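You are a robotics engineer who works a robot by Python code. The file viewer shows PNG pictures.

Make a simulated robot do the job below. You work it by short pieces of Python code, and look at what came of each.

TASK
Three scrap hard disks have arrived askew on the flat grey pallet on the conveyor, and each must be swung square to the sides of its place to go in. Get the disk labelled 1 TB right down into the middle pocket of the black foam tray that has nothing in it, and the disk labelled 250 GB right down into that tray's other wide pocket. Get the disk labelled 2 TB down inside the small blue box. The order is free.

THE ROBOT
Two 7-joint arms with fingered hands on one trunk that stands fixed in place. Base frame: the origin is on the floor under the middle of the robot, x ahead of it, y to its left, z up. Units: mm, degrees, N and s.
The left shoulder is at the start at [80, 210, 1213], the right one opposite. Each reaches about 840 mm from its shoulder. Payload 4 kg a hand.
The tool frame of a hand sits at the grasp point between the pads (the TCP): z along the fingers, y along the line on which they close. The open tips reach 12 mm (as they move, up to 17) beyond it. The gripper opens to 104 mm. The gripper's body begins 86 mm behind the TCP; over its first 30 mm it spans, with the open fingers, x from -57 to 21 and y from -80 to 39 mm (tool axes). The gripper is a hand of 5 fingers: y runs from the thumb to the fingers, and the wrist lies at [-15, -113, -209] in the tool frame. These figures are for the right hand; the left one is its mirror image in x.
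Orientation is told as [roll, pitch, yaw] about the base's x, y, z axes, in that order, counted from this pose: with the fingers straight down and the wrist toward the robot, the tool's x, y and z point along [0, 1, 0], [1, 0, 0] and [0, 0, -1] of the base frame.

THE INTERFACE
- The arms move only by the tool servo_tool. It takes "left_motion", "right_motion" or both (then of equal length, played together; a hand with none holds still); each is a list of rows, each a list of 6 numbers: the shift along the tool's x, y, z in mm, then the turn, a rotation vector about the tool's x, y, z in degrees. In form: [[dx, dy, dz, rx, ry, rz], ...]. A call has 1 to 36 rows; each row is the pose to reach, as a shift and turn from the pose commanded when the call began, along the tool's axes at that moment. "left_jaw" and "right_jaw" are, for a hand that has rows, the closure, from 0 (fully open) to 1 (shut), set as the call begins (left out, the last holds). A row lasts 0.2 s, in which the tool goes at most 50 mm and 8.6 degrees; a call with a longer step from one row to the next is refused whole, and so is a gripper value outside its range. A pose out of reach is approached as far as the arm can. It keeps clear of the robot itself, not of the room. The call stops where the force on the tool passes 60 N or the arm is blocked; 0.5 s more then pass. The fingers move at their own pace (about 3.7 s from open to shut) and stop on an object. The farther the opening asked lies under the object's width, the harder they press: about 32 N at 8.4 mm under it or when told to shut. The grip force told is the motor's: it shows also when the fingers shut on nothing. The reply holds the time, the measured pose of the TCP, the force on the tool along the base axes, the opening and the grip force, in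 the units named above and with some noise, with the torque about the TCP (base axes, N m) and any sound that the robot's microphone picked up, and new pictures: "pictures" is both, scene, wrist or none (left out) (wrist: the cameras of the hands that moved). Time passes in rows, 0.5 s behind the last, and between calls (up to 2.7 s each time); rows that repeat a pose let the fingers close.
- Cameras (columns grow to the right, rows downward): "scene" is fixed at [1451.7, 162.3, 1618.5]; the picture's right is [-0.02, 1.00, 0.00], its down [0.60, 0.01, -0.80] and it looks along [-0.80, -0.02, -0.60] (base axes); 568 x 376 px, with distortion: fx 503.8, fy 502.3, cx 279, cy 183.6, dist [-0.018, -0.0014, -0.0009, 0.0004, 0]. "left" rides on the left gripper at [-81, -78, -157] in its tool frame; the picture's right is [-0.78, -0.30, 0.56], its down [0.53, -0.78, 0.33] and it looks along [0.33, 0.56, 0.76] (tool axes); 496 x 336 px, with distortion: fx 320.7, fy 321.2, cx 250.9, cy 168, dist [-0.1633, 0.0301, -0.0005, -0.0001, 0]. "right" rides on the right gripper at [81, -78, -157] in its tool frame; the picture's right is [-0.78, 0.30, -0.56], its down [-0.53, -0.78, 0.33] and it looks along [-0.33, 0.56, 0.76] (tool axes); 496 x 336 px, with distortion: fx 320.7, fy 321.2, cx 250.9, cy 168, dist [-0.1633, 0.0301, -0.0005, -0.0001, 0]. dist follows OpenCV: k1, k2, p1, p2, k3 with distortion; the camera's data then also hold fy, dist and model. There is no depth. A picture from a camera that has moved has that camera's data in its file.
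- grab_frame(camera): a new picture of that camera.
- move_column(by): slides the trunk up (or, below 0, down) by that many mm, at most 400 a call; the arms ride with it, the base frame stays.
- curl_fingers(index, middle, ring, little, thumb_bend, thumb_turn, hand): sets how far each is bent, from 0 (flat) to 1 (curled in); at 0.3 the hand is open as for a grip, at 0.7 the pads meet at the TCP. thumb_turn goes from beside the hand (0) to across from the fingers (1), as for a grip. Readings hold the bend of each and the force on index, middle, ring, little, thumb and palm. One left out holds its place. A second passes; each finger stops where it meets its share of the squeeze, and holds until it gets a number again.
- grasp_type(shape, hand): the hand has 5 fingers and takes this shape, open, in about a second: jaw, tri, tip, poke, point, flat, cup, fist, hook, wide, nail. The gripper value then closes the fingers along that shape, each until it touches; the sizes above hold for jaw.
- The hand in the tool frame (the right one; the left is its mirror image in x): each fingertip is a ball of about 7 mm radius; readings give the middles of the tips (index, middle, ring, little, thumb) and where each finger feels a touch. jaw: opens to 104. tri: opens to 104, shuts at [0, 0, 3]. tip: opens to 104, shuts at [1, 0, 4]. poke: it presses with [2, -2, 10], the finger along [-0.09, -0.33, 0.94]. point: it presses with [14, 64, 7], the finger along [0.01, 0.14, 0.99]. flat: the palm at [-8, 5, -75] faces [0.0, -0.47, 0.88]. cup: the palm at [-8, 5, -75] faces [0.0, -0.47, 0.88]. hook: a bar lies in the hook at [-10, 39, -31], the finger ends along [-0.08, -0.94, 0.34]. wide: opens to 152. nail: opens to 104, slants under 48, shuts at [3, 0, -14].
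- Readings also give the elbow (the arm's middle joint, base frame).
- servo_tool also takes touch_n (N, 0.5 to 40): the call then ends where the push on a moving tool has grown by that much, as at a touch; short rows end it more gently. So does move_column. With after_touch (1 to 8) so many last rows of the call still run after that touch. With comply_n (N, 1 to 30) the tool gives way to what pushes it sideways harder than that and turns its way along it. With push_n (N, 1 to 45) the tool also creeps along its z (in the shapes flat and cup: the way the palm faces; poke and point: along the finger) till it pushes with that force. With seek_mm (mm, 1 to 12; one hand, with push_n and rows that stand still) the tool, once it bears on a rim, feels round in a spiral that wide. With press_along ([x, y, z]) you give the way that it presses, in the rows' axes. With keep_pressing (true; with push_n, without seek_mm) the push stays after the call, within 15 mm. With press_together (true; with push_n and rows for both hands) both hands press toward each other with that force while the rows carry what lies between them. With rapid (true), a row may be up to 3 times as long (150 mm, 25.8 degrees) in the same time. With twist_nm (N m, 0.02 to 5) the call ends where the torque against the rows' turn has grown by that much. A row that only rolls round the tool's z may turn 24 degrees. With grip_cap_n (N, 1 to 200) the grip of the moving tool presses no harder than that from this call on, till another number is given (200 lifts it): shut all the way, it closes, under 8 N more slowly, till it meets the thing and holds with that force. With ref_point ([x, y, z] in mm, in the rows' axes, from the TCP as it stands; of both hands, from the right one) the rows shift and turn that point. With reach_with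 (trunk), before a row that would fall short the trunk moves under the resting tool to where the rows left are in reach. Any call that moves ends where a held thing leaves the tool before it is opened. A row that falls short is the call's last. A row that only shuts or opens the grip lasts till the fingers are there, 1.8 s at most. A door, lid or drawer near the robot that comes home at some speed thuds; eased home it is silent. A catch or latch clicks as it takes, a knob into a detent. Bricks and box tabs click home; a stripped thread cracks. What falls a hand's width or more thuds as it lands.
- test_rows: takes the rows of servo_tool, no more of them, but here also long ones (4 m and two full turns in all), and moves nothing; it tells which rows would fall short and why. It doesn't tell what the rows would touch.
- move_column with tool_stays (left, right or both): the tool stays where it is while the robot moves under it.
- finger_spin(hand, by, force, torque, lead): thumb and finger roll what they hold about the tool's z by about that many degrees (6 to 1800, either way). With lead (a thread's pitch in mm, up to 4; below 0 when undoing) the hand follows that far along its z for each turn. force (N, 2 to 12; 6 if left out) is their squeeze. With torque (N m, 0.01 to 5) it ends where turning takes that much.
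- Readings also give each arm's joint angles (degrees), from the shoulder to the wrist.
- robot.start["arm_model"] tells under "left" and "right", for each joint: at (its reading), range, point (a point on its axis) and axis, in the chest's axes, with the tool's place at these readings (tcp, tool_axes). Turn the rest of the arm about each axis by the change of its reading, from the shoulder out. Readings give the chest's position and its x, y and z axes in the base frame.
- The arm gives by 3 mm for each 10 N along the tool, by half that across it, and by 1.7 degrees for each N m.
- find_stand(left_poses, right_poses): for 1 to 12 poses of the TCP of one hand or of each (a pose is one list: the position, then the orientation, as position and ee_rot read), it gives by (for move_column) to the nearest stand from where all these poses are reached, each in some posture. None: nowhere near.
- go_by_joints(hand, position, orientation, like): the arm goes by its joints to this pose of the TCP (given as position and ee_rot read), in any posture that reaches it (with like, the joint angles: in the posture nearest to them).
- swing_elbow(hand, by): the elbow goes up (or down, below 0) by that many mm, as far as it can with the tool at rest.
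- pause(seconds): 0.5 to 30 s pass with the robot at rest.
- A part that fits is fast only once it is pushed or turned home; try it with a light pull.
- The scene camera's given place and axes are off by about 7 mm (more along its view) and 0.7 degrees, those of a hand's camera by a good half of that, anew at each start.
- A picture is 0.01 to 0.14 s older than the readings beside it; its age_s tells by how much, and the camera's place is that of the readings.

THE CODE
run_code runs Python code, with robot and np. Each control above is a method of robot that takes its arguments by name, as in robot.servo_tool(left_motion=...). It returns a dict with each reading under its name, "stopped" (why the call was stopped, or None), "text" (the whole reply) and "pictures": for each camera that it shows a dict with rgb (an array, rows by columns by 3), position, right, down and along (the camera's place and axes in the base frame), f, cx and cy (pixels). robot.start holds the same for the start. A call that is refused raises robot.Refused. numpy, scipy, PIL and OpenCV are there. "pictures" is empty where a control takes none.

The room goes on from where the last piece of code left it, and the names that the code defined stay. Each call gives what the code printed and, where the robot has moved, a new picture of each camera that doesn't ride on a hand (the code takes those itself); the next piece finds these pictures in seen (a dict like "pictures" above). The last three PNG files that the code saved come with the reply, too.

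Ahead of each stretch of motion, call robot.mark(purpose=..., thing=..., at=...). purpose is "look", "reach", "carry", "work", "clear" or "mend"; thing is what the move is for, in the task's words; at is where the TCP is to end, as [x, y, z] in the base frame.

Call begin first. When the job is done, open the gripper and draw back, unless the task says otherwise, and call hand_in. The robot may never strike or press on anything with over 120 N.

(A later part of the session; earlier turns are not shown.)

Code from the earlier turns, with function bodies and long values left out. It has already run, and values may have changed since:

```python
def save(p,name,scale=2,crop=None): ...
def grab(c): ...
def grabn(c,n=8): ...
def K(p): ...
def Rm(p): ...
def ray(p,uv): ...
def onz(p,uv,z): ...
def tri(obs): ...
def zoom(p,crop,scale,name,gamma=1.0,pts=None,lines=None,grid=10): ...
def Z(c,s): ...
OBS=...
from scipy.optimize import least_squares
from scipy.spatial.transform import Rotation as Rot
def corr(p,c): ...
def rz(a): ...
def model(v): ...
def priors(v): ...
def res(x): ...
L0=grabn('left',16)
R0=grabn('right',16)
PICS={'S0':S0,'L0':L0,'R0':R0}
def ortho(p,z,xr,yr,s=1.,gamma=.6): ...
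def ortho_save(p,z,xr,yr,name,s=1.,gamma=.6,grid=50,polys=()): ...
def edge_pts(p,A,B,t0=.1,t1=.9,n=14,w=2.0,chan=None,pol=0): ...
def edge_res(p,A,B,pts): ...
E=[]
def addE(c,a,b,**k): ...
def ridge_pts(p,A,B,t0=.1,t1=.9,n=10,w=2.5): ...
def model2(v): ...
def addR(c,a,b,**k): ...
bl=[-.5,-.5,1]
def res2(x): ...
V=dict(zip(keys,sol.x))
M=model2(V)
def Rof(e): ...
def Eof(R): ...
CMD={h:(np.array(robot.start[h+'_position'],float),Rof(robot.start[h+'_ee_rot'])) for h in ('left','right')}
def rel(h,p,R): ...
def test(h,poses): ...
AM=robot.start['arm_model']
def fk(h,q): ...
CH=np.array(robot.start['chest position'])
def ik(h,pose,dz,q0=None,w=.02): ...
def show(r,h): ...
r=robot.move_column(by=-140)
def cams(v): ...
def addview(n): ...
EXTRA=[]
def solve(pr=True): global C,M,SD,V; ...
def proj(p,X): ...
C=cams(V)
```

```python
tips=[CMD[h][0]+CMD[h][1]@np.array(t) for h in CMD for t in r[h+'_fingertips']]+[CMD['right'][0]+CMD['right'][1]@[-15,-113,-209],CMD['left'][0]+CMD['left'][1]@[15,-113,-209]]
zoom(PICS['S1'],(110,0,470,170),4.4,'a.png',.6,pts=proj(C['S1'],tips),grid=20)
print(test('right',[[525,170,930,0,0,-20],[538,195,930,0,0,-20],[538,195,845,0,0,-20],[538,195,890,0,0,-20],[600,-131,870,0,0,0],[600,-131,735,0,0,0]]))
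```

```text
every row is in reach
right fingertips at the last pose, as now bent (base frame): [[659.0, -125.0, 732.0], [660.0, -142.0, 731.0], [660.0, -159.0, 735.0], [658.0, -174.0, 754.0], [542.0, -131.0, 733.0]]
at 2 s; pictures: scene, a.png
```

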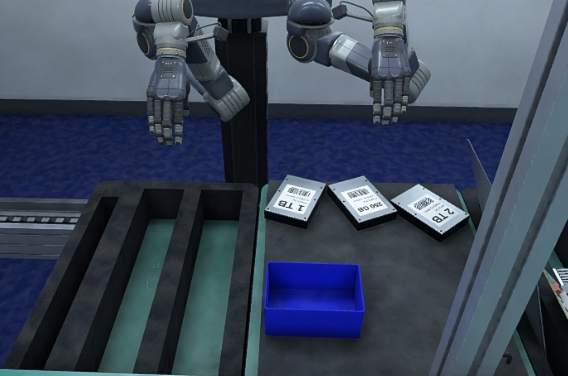

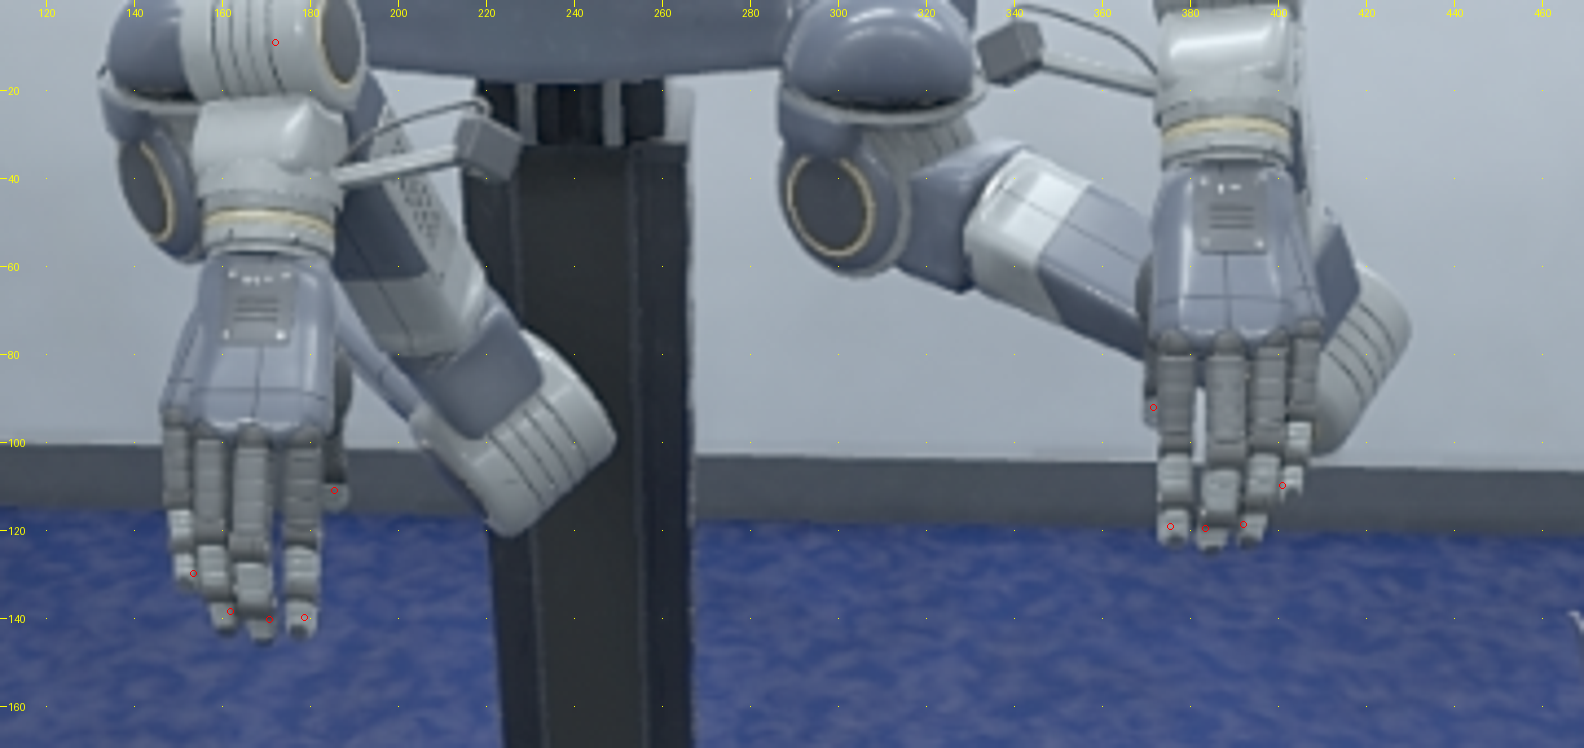

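```python
from scipy.interpolate import PchipInterpolator
def plan(h,wps,v=35.,w=6.,nmin=2,ease=True):
    p0,R0_=CMD[h]
    Ps=[p0]+[np.array(q[:3],float) for q in wps]
    Es=[Eof(R0_)]+[np.array(q[3:],float) for q in wps]
    A=np.c_[np.array(Ps),np.array(Es)]
    seg=[max(np.linalg.norm(Ps[i+1]-Ps[i])/v,np.degrees(Rot.from_matrix(Rof(Es[i+1])@Rof(Es[i]).T).magnitude())/w,1e-3) for i in range(len(wps))]
    s=np.r_[0,np.cumsum(seg)];f=PchipInterpolator(s,A,axis=0)
    n=max(nmin,int(np.ceil(s[-1]*(1.25 if ease else 1))))
    t=np.arange(1,n+1)/n
    if ease: t=.5*t+.5*(3*t**2-2*t**3)
    return f(t*s[-1])
def move(h,wps,v=35.,w=6.,nmin=2,ease=True,hold=0,jaw=None,quiet=False,**kw):
    Q=plan(h,wps,v,w,nmin,ease)
    return run(h,Q,hold,jaw,quiet,**kw)
def run(h,Q,hold=0,jaw=None,quiet=False,**kw):
    rows=[rel(h,q[:3],Rof(q[3:])) for q in Q];rows+=[rows[-1]]*hold
    a={h+'_motion':rows}
    if jaw is not None:a[h+'_jaw']=jaw
    r=robot.servo_tool(**a,**kw)
    if r['stopped'] or 'push_n' in kw or 'comply_n' in kw: CMD[h]=(np.array(r[h+'_position'],float),Rof(r[h+'_ee_rot']))
    else: CMD[h]=(np.array(Q[-1][:3]),Rof(Q[-1][3:]))
    if not quiet: show(r,h)
    return r
def grasp_pose(d,h,off,z):
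    a=V['a'+d];R=Rof([0,0,a]);c=np.array([V['x'+d],V['y'+d],z]);return list(c-R@np.array(off))+[0,0,a]
g=grasp_pose('1','right',[-15,0,0],897);print(g)
robot.mark(purpose='reach',thing='disk labelled 1 TB',at=[g[0],g[1],845])
r=robot.grasp_type(shape='wide',hand='right');show(r,'right')
r=move('right',[[528,70,935,0,0,-10],g])
PICS['R2']=grabn('right',16);save(PICS['R2'],'a.png',3)
```

```text
[np.float64(538.2191524146047), np.float64(194.55929535367352), np.float64(897.0), 0, 0, -19.980235635796355]
stopped: None t 3.2
  position [517.3, -71.2, 1050.5]
  ee_rot [-0.1, 0.1, 0.0]
  wrist_force [0.2, -0.2, 0.2]
  wrist_torque [0.0, -0.05, 0.02]
  opening 150.8
  grip_force 0.0
  bend [0.14, 0.17, 0.14, 0.07, 0.0, 1.0]
  finger forces [0.0, 0.0, 0.0, 0.0, 0.1, 0.0]
  fingertips [[6.0, 82.0, -13.5], [-10.8, 82.4, -12.8], [-27.9, 82.0, -15.0], [-43.8, 71.7, -32.1], [1.0, -84.2, -13.9]]
  joint angles [-43.3, 78.6, 28.1, 90.9, -50.1, -115.4, -15.1]
  elbow [283.8, -4.5, 995.9]
stopped: None t 6.7
  position [538.0, 195.1, 895.5]
  ee_rot [0.2, 0.0, -19.8]
  wrist_force [-0.6, 0.0, -0.3]
  wrist_torque [-0.01, 0.03, 0.0]
  opening 151.4
  grip_force 0.0
  bend [0.14, 0.16, 0.13, 0.0, 0.0, 1.0]
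  finger forces [0.0, 0.0, 0.0, 0.0, 0.1, 0.0]
  fingertips [[5.6, 82.8, -14.5], [-11.8, 82.7, -14.1], [-28.1, 83.9, -16.8], [-45.8, 78.3, -37.4], [-0.1, -84.4, -16.6]]
  joint angles [-62.8, 76.6, 35.0, 41.0, -67.4, -89.0, 53.6]
  elbow [202.0, 51.0, 986.4]
  right joints allow a turn about the tool's z of [20.0, -130.0]
at 7 s; pictures: scene, a.png
```

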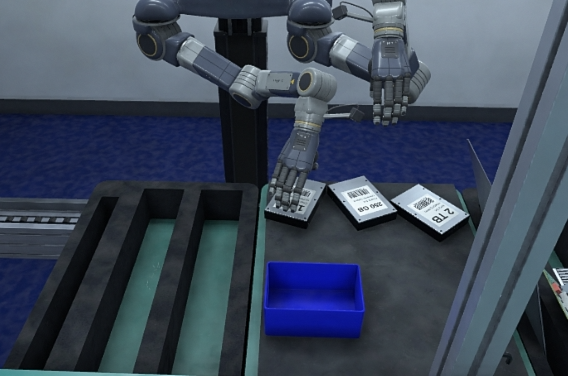

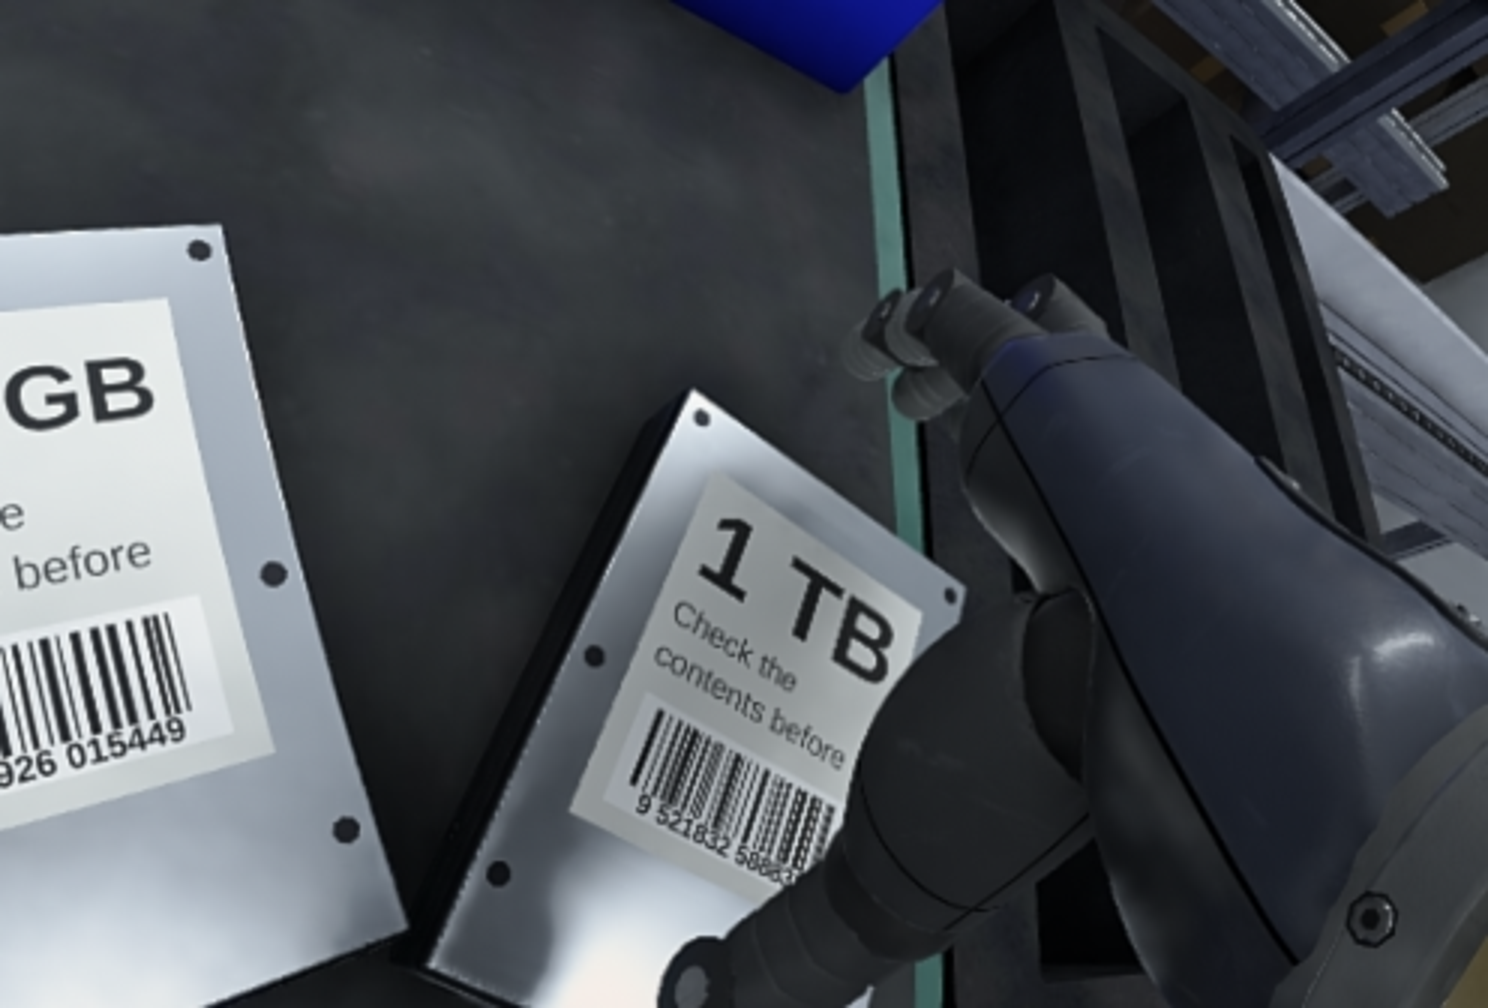

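```python
z3=Z((0,0),3);addview('R2')
for k,u in {'1A':(693,388),'1B':(968,588),'1D':(424,966),'gB':(220,223),'gC':(409,930)}.items(): OBS[k]['R2']=z3(*u)
solve(False)
addE('R2','1A','1B',n=12);addE('R2','1D','1A',n=14);addE('R2','1D','1C',t0=.03,t1=.2,n=4);addE('R2','gB','gC',n=14);addE('R2','gB','gA',t0=.03,t1=.4,n=8);addE('R2','gC','gD',t0=.03,t1=.3,n=8)
solve()
rr=r
def tipsW(r,h): return [np.array(r[h+'_position'])+Rof(r[h+'_ee_rot'])@np.array(t) for t in r[h+'_fingertips']]
ls=[proj(C['R2'],np.linspace(M[a],M[b],10)) for a,b in [('1A_b','1D_b'),('Wnm','Wfm'),('Wnp','Wfp'),('Mnp','Mfp'),('Mnm','Mfm')]]
zoom(PICS['R2'],(100,0,440,336),4,'a.png',.45,pts=proj(C['R2'],tipsW(r,'right')),lines=ls,grid=20)
PICS['L2']=grabn('left');PICS['S2']=grabn('scene');C=cams(V)
zoom(PICS['L2'],(0,0,496,336),3,'b.png',.6,pts=proj(C['L2'],tipsW(r,'right')),grid=20)
zoom(PICS['S2'],(240,120,400,240),8,'c.png',.6,pts=proj(C['S2'],tipsW(r,'right')),grid=20)
```

```text
R2 1A 1B 12 -0.36 0.1
R2 1D 1A 14 0.38 0.13
R2 1D 1C 2 -0.15 0.05
R2 gB gC 14 -0.1 0.08
R2 gB gA 8 -0.21 0.16
R2 gC gD 8 0.26 0.14
dl 144.84±0.38, dw 99.30±0.27, zt 873.40±3.27, dh 23.23±1.39, x1 531.14±2.02, y1 180.88±2.17, a1 -19.91±0.17, xg 531.21±2.10, yg 331.53±2.25, ag 24.94±0.17, x2 561.37±2.22, y2 481.70±2.34, a2 39.88±0.20, bx 843.23±1.77, by 210.21±1.75, ba -0.48±0.19, bl 170.94±0.46, bw 109.83±0.54, bz 924.77±3.25, tz 840.20±3.32, tf 740.87±3.38, ta -0.01±0.16, tx0 471.15±2.08, tx1 1012.04±2.09, w0 50.64±1.88, w1 -52.42±1.88, m0 -93.51±1.89, m1 -193.68±1.94, S0 1.32±2.05, S1 0.13±3.05, S2 16.74±2.82, S3 0.42±0.08, S4 0.18±0.13, S5 0.44±0.10, L0 1.73±2.63, L1 -1.44±2.17, L2 -2.49±3.23, L3 0.26±0.14, L4 -0.15±0.11, L5 -0.05±0.14, R0 -2.90±2.65, R1 -1.27±2.13, R2 -7.10±2.99, R3 0.06±0.12, R4 -0.04±0.08, R5 -0.06±0.13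, bt 2.73±0.68
S0 2B 2C -0.29 0.04
R0 Wnp Wnm -0.34 0.85
L1 1B 1C 0.24 0.0
R1 Wnp Wnm -0.36 0.71
W 103.06189307931578 M 100.16384831869232
at 7 s; pictures: a.png, b.png, c.png
```

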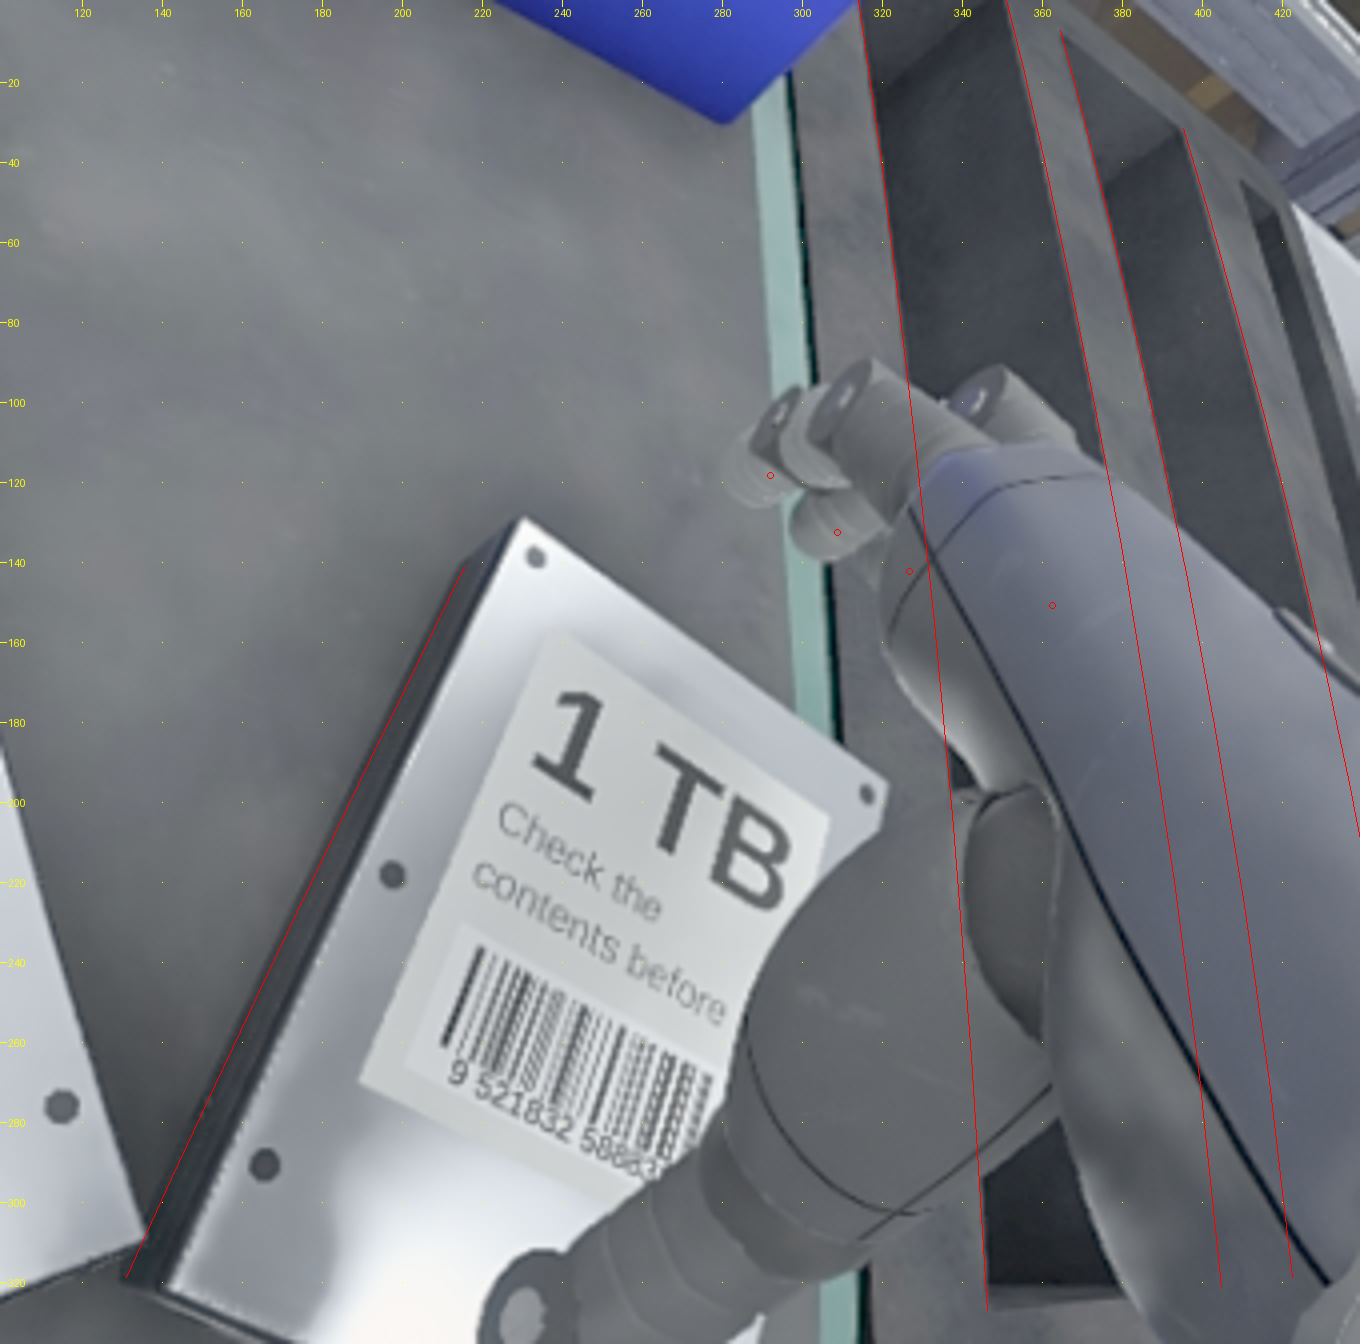

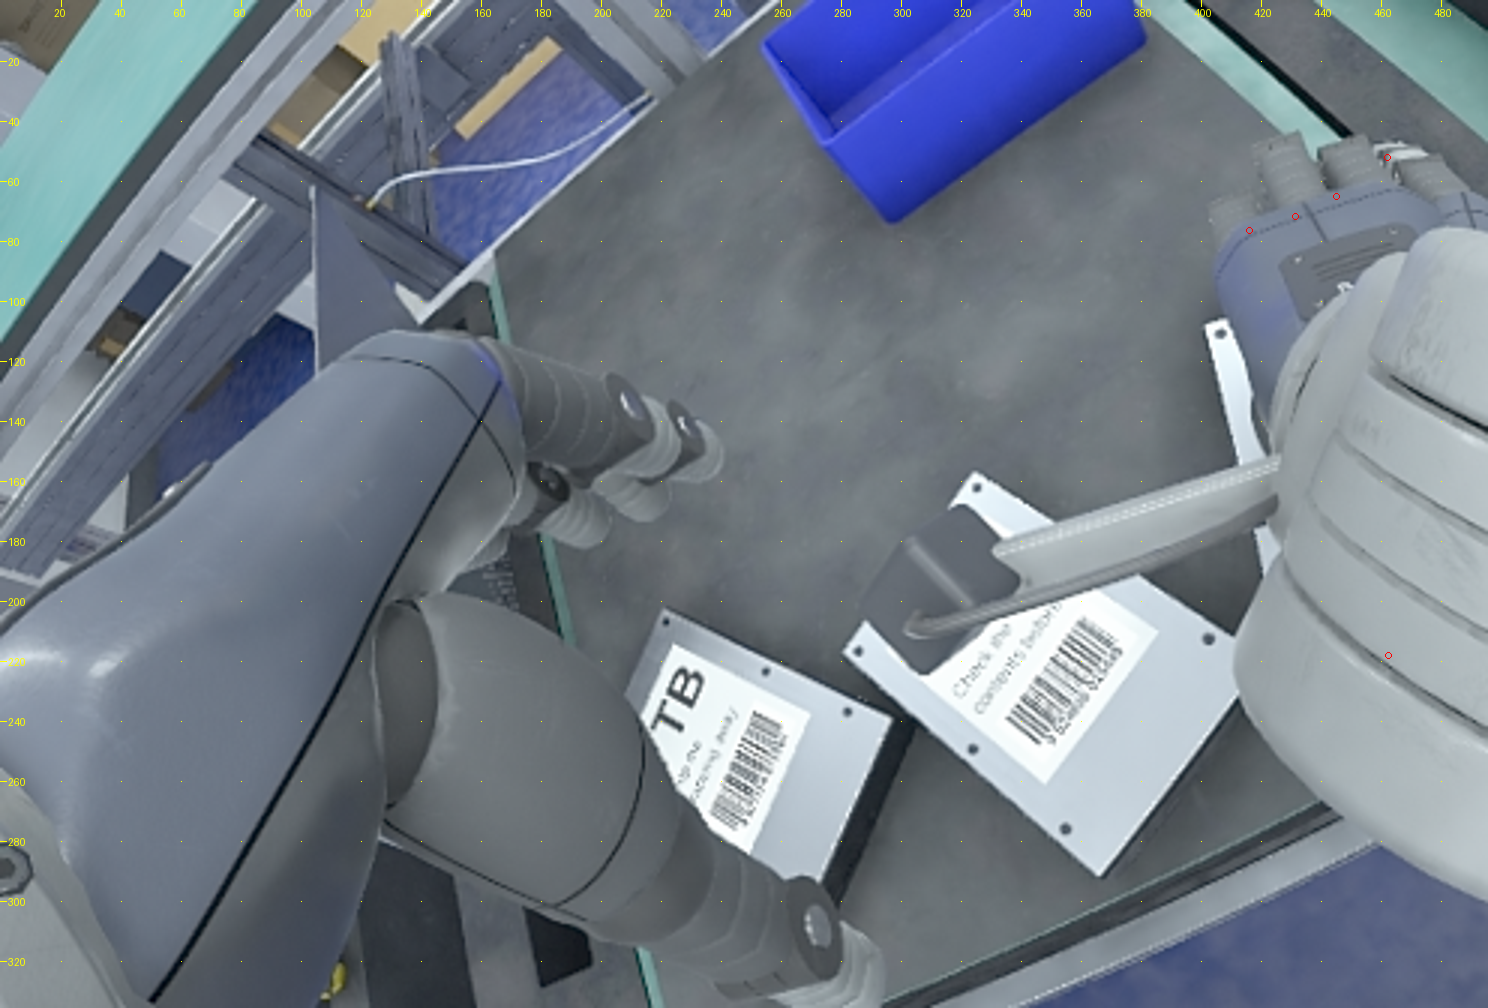

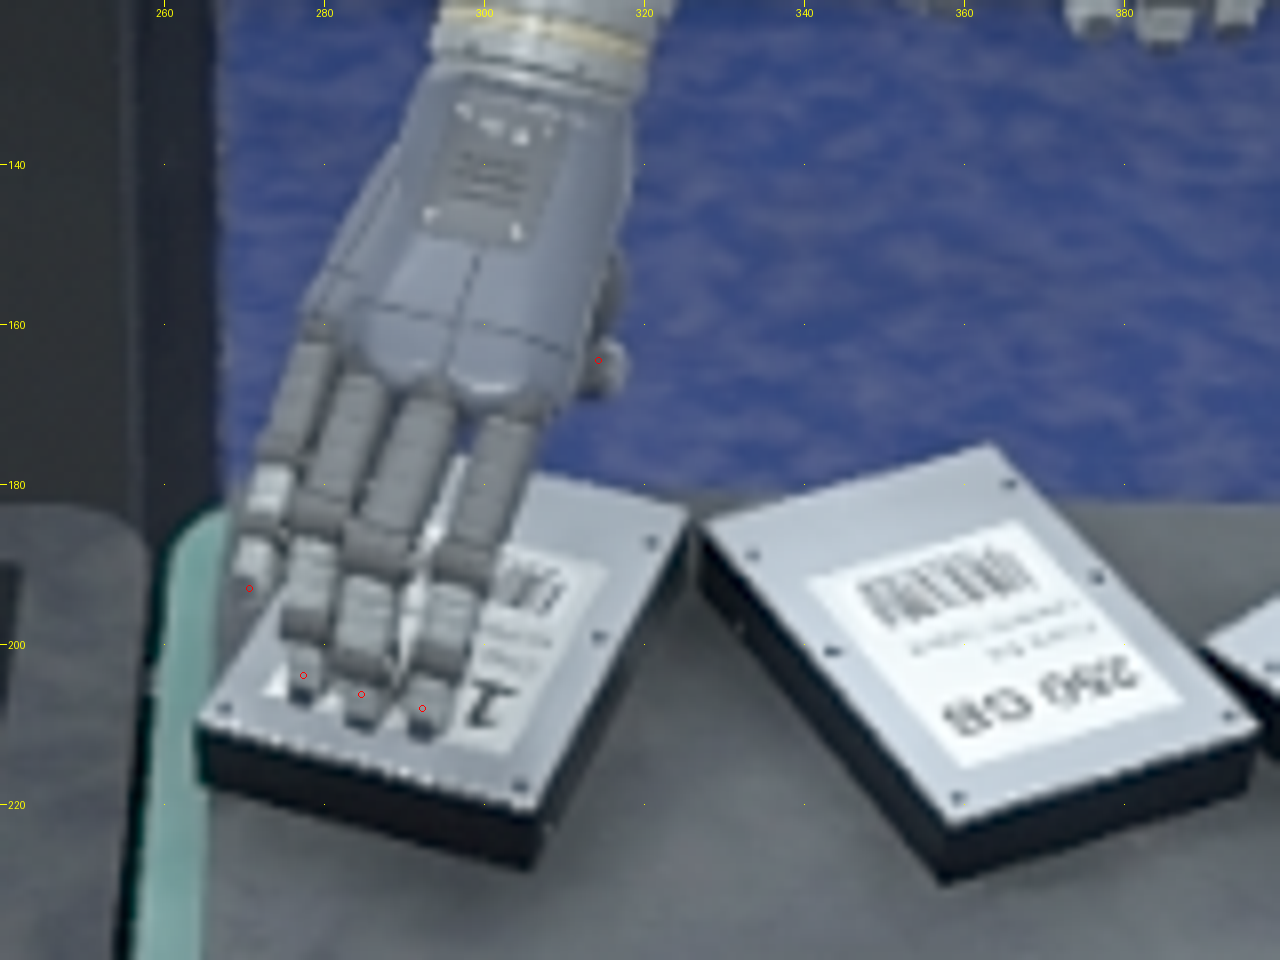

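```python
g=grasp_pose('1','right',[-15,-1.2,0],847);print(g)
r=move('right',[g],v=6,touch_n=3)
PICS['R3']=grabn('right',16);addview('R3');C=cams(V)
ls=[proj(C['R3'],np.linspace(M[a],M[b],10)) for a,b in [('1A_b','1D_b'),('1A','1D'),('1A','1B')]]
zoom(PICS['R3'],(60,0,440,336),4,'a.png',.45,pts=proj(C['R3'],tipsW(r,'right')),lines=ls,grid=20)
```

```text
[np.float64(537.3794635353079), np.float64(194.57301352493272), np.float64(847.0), 0, 0, -19.910336904112956]
stopped: stopped in row 10 (right hand): the force on the tool changed by as much as was asked; the commanded pose now lies on the row's line, as far along as the tool got t 9.2
  position [536.1, 195.4, 860.6]
  ee_rot [0.2, 0.3, -19.7]
  wrist_force [-1.3, 0.4, 0.3]
  wrist_torque [0.04, 0.11, 0.0]
  opening 151.4
  grip_force 0.0
  bend [0.14, 0.16, 0.13, 0.0, 0.0, 1.0]
  finger forces [0.1, 0.0, 0.1, 0.0, 1.7, 0.1]
  fingertips [[5.6, 82.8, -14.5], [-11.8, 82.7, -14.1], [-28.1, 83.9, -16.8], [-45.8, 78.3, -37.4], [-0.1, -84.4, -16.6]]
  joint angles [-62.9, 72.8, 35.2, 41.4, -66.0, -86.5, 55.4]
  elbow [196.2, 45.9, 969.6]
  right_touch [None, None, None, None, [0.4, -75.2, -13.2]]
  right joints allow a turn about the tool's z of [20.0, -130.0]
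  stopped in row 10 (right hand) the force on the tool changed by as much as was asked; the commanded pose now lies on the row's line, as far along as the tool got
at 9 s; pictures: scene, a.png
```

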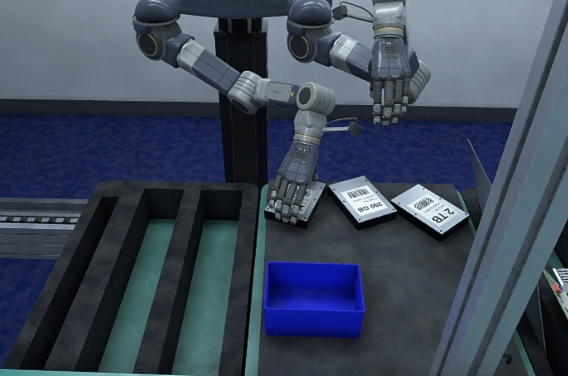

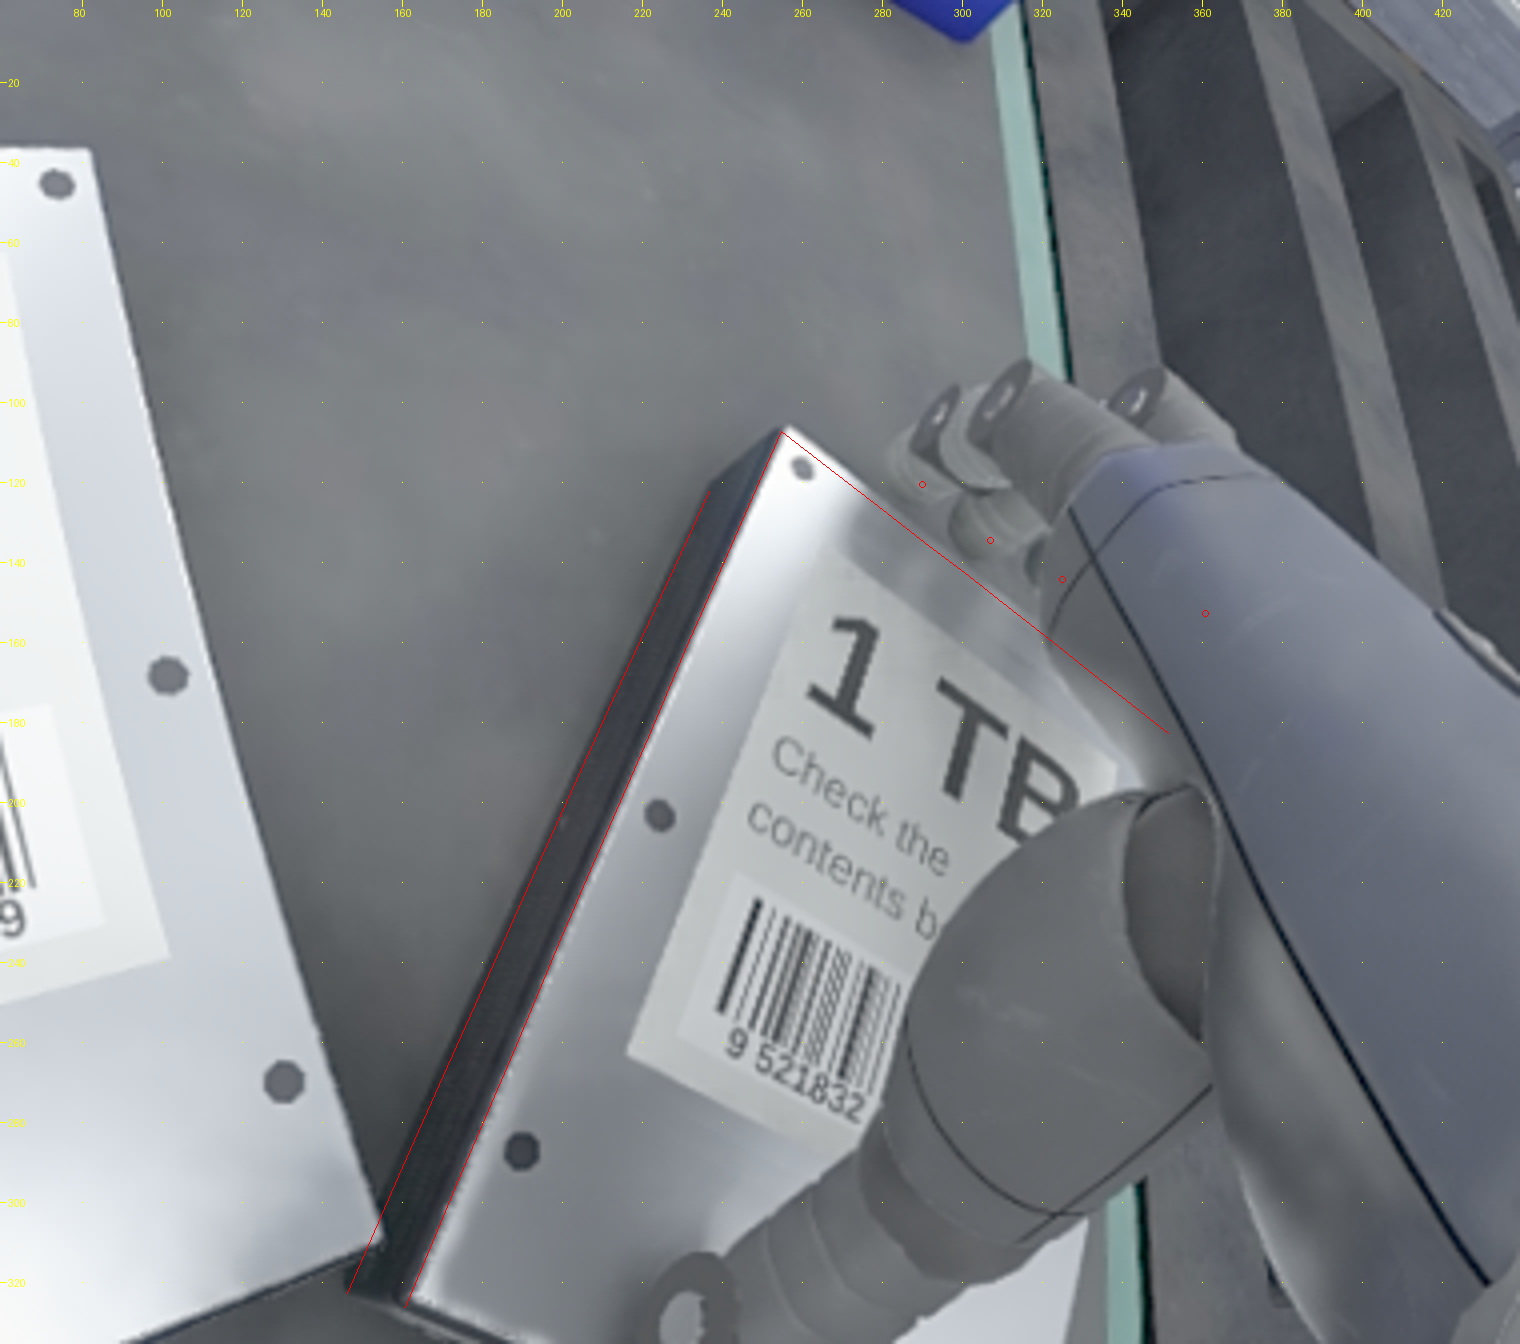

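```python
def toolpose_from_cam(p,h):
    # nominal mount from start readings
    Rc=Rm(p).T; return np.array(p['position'])-(Rc@MOUNT[h][1].T)@MOUNT[h][0], Rc@MOUNT[h][1].T
MOUNT={}
for h,p in (('left',L0),('right',R0)):
    R_=Rof(robot.start[h+'_ee_rot']);MOUNT[h]=(R_.T@(p['position']-np.array(robot.start[h+'_position'])),R_.T@Rm(p).T)
print(MOUNT)
for n in ('R1','R2','R3'):
    p_,R_=toolpose_from_cam(PICS[n],'right');print(n,p_,Eof(R_))
p_=CMD['right'][0]+CMD['right'][1]@[0,-1.8,0]
r=move('right',[[p_[0],p_[1],859.5,0,0,-19.9],[p_[0],p_[1],848.5,0,0,-19.9]],v=3,touch_n=4)
```

```text
{'left': (array([ -82. ,  -76.9, -157.5]), array([[-0.8,  0.5,  0.3],
       [-0.3, -0.8,  0.6],
       [ 0.6,  0.3,  0.8]])), 'right': (array([  82.2,  -78.5, -158.9]), array([[-0.8, -0.5, -0.3],
       [ 0.3, -0.8,  0.6],
       [-0.6,  0.3,  0.8]]))}
R1 [ 519.7  -72.8 1049.6] [-0.2  0.1  0.1]
R2 [537.8 194.3 895.1] [  0.1   0.1 -19.7]
R3 [537.7 194.4 860.5] [  0.2   0.3 -19.7]
stopped: stopped in row 4 (right hand): the force on the tool changed by as much as was asked; the commanded pose now lies on the row's line, as far along as the tool got t 10.5
  position [534.8, 196.9, 861.6]
  ee_rot [0.0, 0.2, -19.8]
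  wrist_force [-0.7, 0.2, 1.3]
  wrist_torque [0.04, 0.13, 0.02]
  opening 151.2
  grip_force 0.1
  bend [0.14, 0.16, 0.13, 0.0, 0.0, 1.0]
  finger forces [0.1, 0.1, 0.1, 0.0, 2.0, 0.1]
  fingertips [[5.6, 82.8, -14.5], [-11.8, 82.7, -14.1], [-28.1, 83.9, -16.8], [-45.8, 78.3, -37.4], [0.1, -83.9, -14.6]]
  joint angles [-63.0, 72.8, 34.8, 41.0, -66.1, -86.7, 55.8]
  elbow [196.2, 45.9, 969.6]
  right_touch [None, None, None, None, [-0.9, -73.2, -13.7]]
  right joints allow a turn about the tool's z of [20.0, -130.0]
  stopped in row 4 (right hand) the force on the tool changed by as much as was asked; the commanded pose now lies on the row's line, as far along as the tool got
at 10 s; pictures: scene
```

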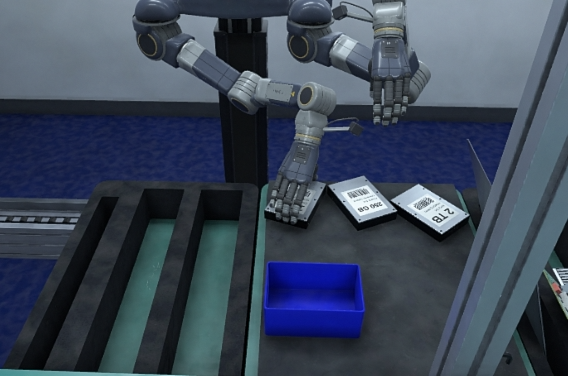

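```python
def fit_disk(p,c0,R0_,edges,dims=None,w=3.,iters=3,pr=True,fix=None):
    dl,dw,dh=dims or (V['dl'],V['dw'],25.)
    loc={n:np.array([sx*dl/2,sy*dw/2,0]) for n,(sx,sy) in zip('ABCD',[(1,1),(1,-1),(-1,-1),(-1,1)])}
    for n in 'ABCD': loc[n.lower()]=loc[n]-[0,0,dh]
    x=np.zeros(6)
    def pts(x):
        R=Rot.from_rotvec(x[3:],degrees=True).as_matrix()@R0_;return {n:c0+x[:3]+R@q for n,q in loc.items()},R
    for it in range(iters):
        Q,_=pts(x);EE=[(a,b,edge_pts(p,Q[a],Q[b],t0,t1,n,w=w if it==0 else 1.5)) for a,b,t0,t1,n in edges]
        def f(x):
            Q,_=pts(x);return np.r_[np.concatenate([edge_res(p,Q[a],Q[b],e) for a,b,e in EE])/.2,x/(np.array(fix) if fix else np.array([5,5,5,3,3,3]))]
        s=least_squares(f,x,loss='soft_l1');x=s.x
    Q,R=pts(x)
    if pr:
        print('centre',c0+x[:3],'euler',np.round(Rot.from_matrix(R).as_euler('xyz',degrees=True),2).tolist(),'sd',np.round(np.sqrt(np.diag(np.linalg.inv(s.jac.T@s.jac))),2).tolist())
        print([(a+b,len(e),round(float(edge_res(p,Q[a],Q[b],e).std()),2)) for a,b,e in EE if e])
    return c0+x[:3],R,Q
def orth(Rx):
    U,_,Vt=np.linalg.svd(Rx);return U@Vt
MOUNT['right']=(np.array([81.,-78,-157]),orth(MOUNT['right'][1]));MOUNT['left']=(np.array([-81.,-78,-157]),orth(MOUNT['left'][1]))
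PICS['R4']=grabn('right',16);addview('R4');C=cams(V)
for n in ('R2','R3','R4'):
    p_,R_=toolpose_from_cam(PICS[n],'right');print(n,p_,Eof(R_))
    c,Rd,Q=fit_disk(C[n],np.array([V['x1'],V['y1'],V['zt']]),rz(V['a1']),[('A','B',.02,.2,5),('D','A',.05,.95,14),('D','C',.02,.15,4)],fix=[5,5,5,.1,.1,3])
    print('in tool',R_.T@(c-p_),[R_.T@(Q[k]-p_) for k in 'AD'])
    fit_disk(C[n],np.array([V['xg'],V['yg'],V['zt']]),rz(V['ag']),[('B','A',.02,.3,5),('B','C',.05,.95,14),('C','D',.02,.25,4)],fix=[5,5,5,.1,.1,3])
zoom(PICS['R4'],(220,70,380,200),8,'a.png',.6,grid=20)
zoom(grabn('scene'),(240,150,360,240),10,'c.png',.6,grid=20)
```

```text
R2 [537.8 195.6 897. ] [  0.1   0.1 -19.7]
centre [531.1 180.9 873.6] euler [0.0, 0.0, -19.86] sd [0.08, 0.09, 0.21, 0.1, 0.1, 0.08]
[('AB', 5, 0.0), ('DA', 14, 0.22), ('DC', 3, 0.08)]
in tool [-16.1  -1.3  23.4] [array([33.3, 71.3, 23.3]), array([ 33.8, -73.5,  23.6])]
centre [531.2 331.6 873.4] euler [-0.0, 0.01, 24.94] sd [0.07, 0.05, 0.16, 0.1, 0.1, 0.05]
[('BA', 5, 0.07), ('BC', 14, 0.07), ('CD', 4, 0.13)]
R3 [537.7 195.6 862.4] [  0.2   0.3 -19.7]
centre [532.  180.5 874.3] euler [0.0, -0.0, -20.17] sd [0.08, 0.09, 0.2, 0.1, 0.1, 0.07]
[('AB', 5, 0.0), ('DA', 14, 0.23), ('DC', 2, 0.0)]
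in tool [-16.2  -0.3 -11.9] [array([ 32.9,  72.4, -12.2]), array([ 34. , -72.4, -11.4])]
centre [532.4 331.2 874.1] euler [-0.01, -0.0, 24.84] sd [0.07, 0.06, 0.14, 0.1, 0.1, 0.05]
[('BA', 5, 0.05), ('BC', 14, 0.1), ('CD', 3, 0.13)]
R4 [536.5 196.  860.9] [ -0.    0.1 -19.8]
centre [531.5 180.6 873.9] euler [0.0, -0.0, -20.14] sd [2.9, 2.34, 3.37, 0.1, 0.1, 0.07]
[('AB', 5, 0.0), ('DA', 14, 0.26)]
in tool [-16.2   0.4 -13. ] [array([ 33.1,  73.2, -13.2]), array([ 33.9, -71.7, -13. ])]
centre [532.7 330.7 872.9] euler [0.01, 0.01, 24.82] sd [0.07, 0.06, 0.14, 0.1, 0.1, 0.06]
[('BA', 5, 0.12), ('BC', 14, 0.12), ('CD', 4, 0.16)]
at 10 s; pictures: a.png, c.png
```

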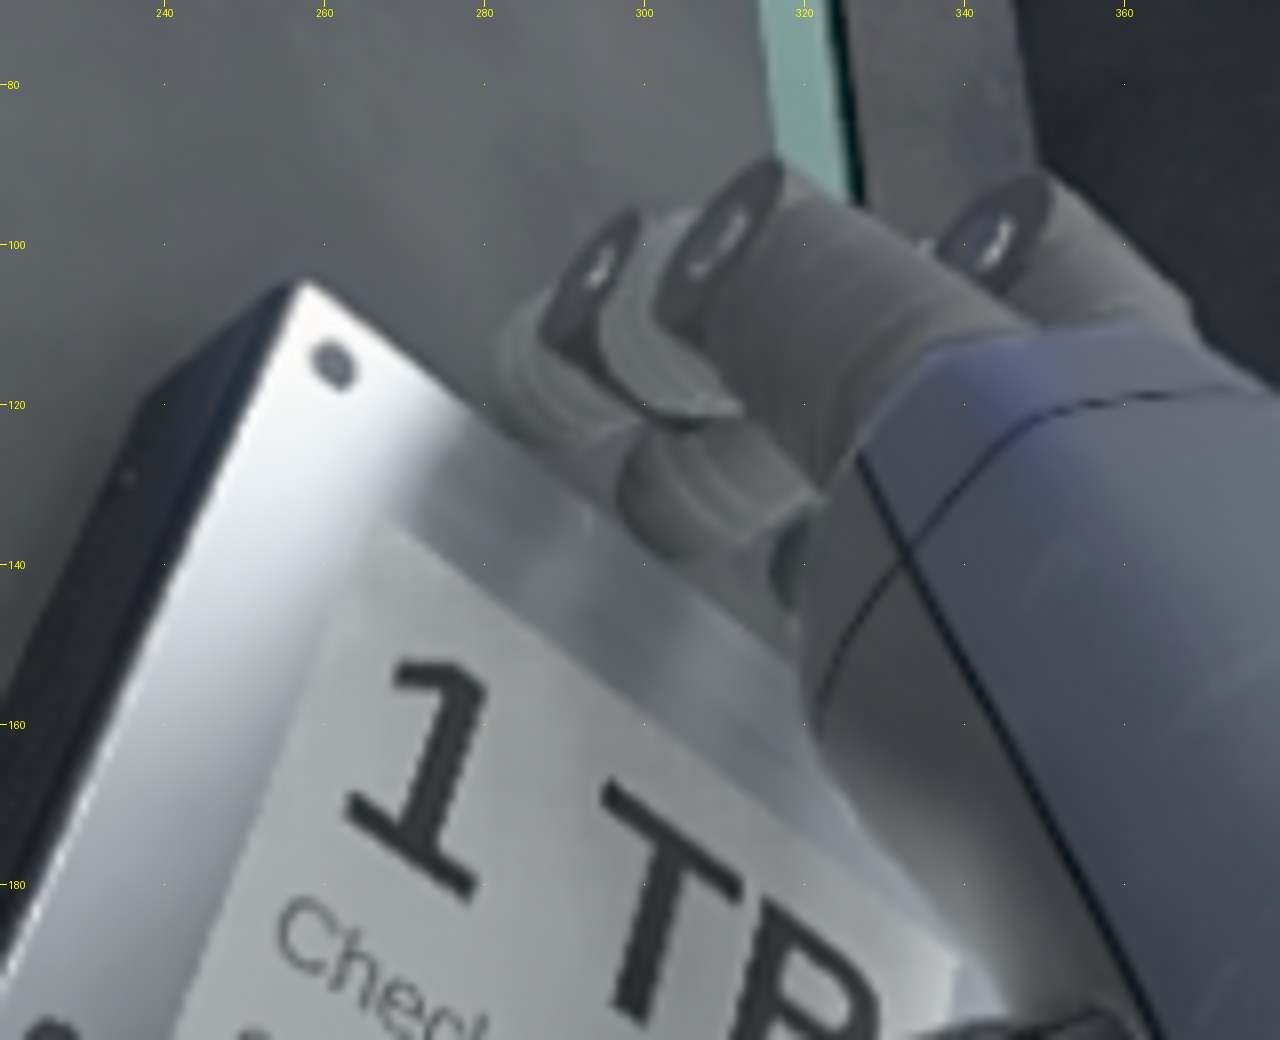

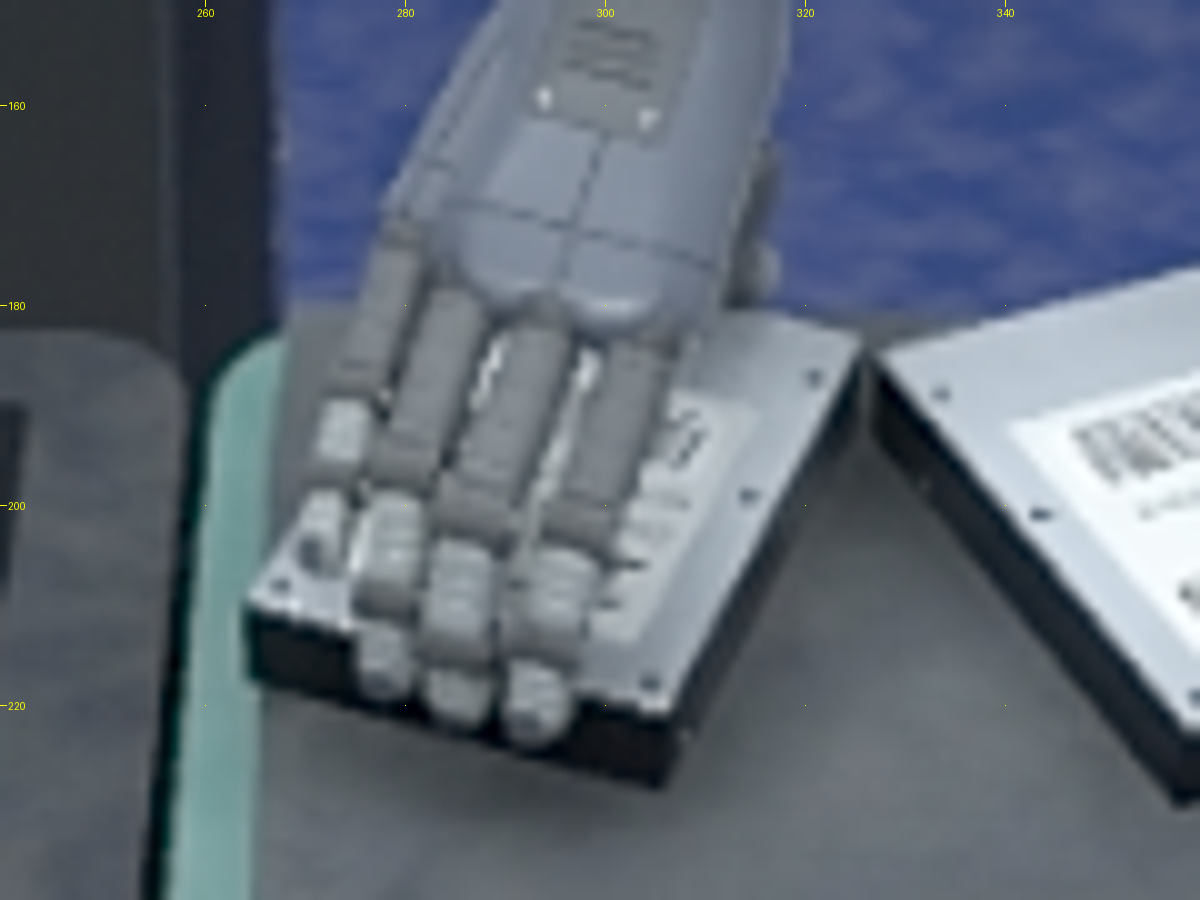

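```python
def intool(n,h):
    p_,R_=toolpose_from_cam(PICS[n],h);q=dict(C[n]);q['position']=R_.T@(q['position']-p_)
    for k in('right','down','along'):q[k]=R_.T@q[k]
    return q
def onx(p,uv,x):
    o,d=ray(p,uv);return o+d*(x-o[0])/d[0]
q=intool('R4','right');print(q['position'])
for x in (8,11):print('thumb IP',onx(q,(229,328),x),'index DIP',onx(q,(294.5,102),x+4),'PIP',onx(q,(309,99),x+4))
q1=intool('R1','right');print('jaw thumb IP',onx(q1,(225,302),9),'tip',onx(q1,(213,322),0))
zoom(PICS['R4'],(130,200,400,336),5,'a.png',.45,grid=20)
zoom(PICS['R0'],(130,200,400,336),5,'b.png',.6,grid=20)
```

```text
[  86.3  -81.8 -161.2]
thumb IP [  8.  -63.8 -24.5] index DIP [ 12.   87.5 -23.4] PIP [ 12.   77.6 -40.9]
thumb IP [ 11.  -64.5 -29.8] index DIP [ 15.   80.7 -28.9] PIP [ 15.   71.2 -45.8]
jaw thumb IP [  9.  -52.1 -14.4] tip [  0.  -60.3   8.4]
at 10 s; pictures: a.png, b.png
```

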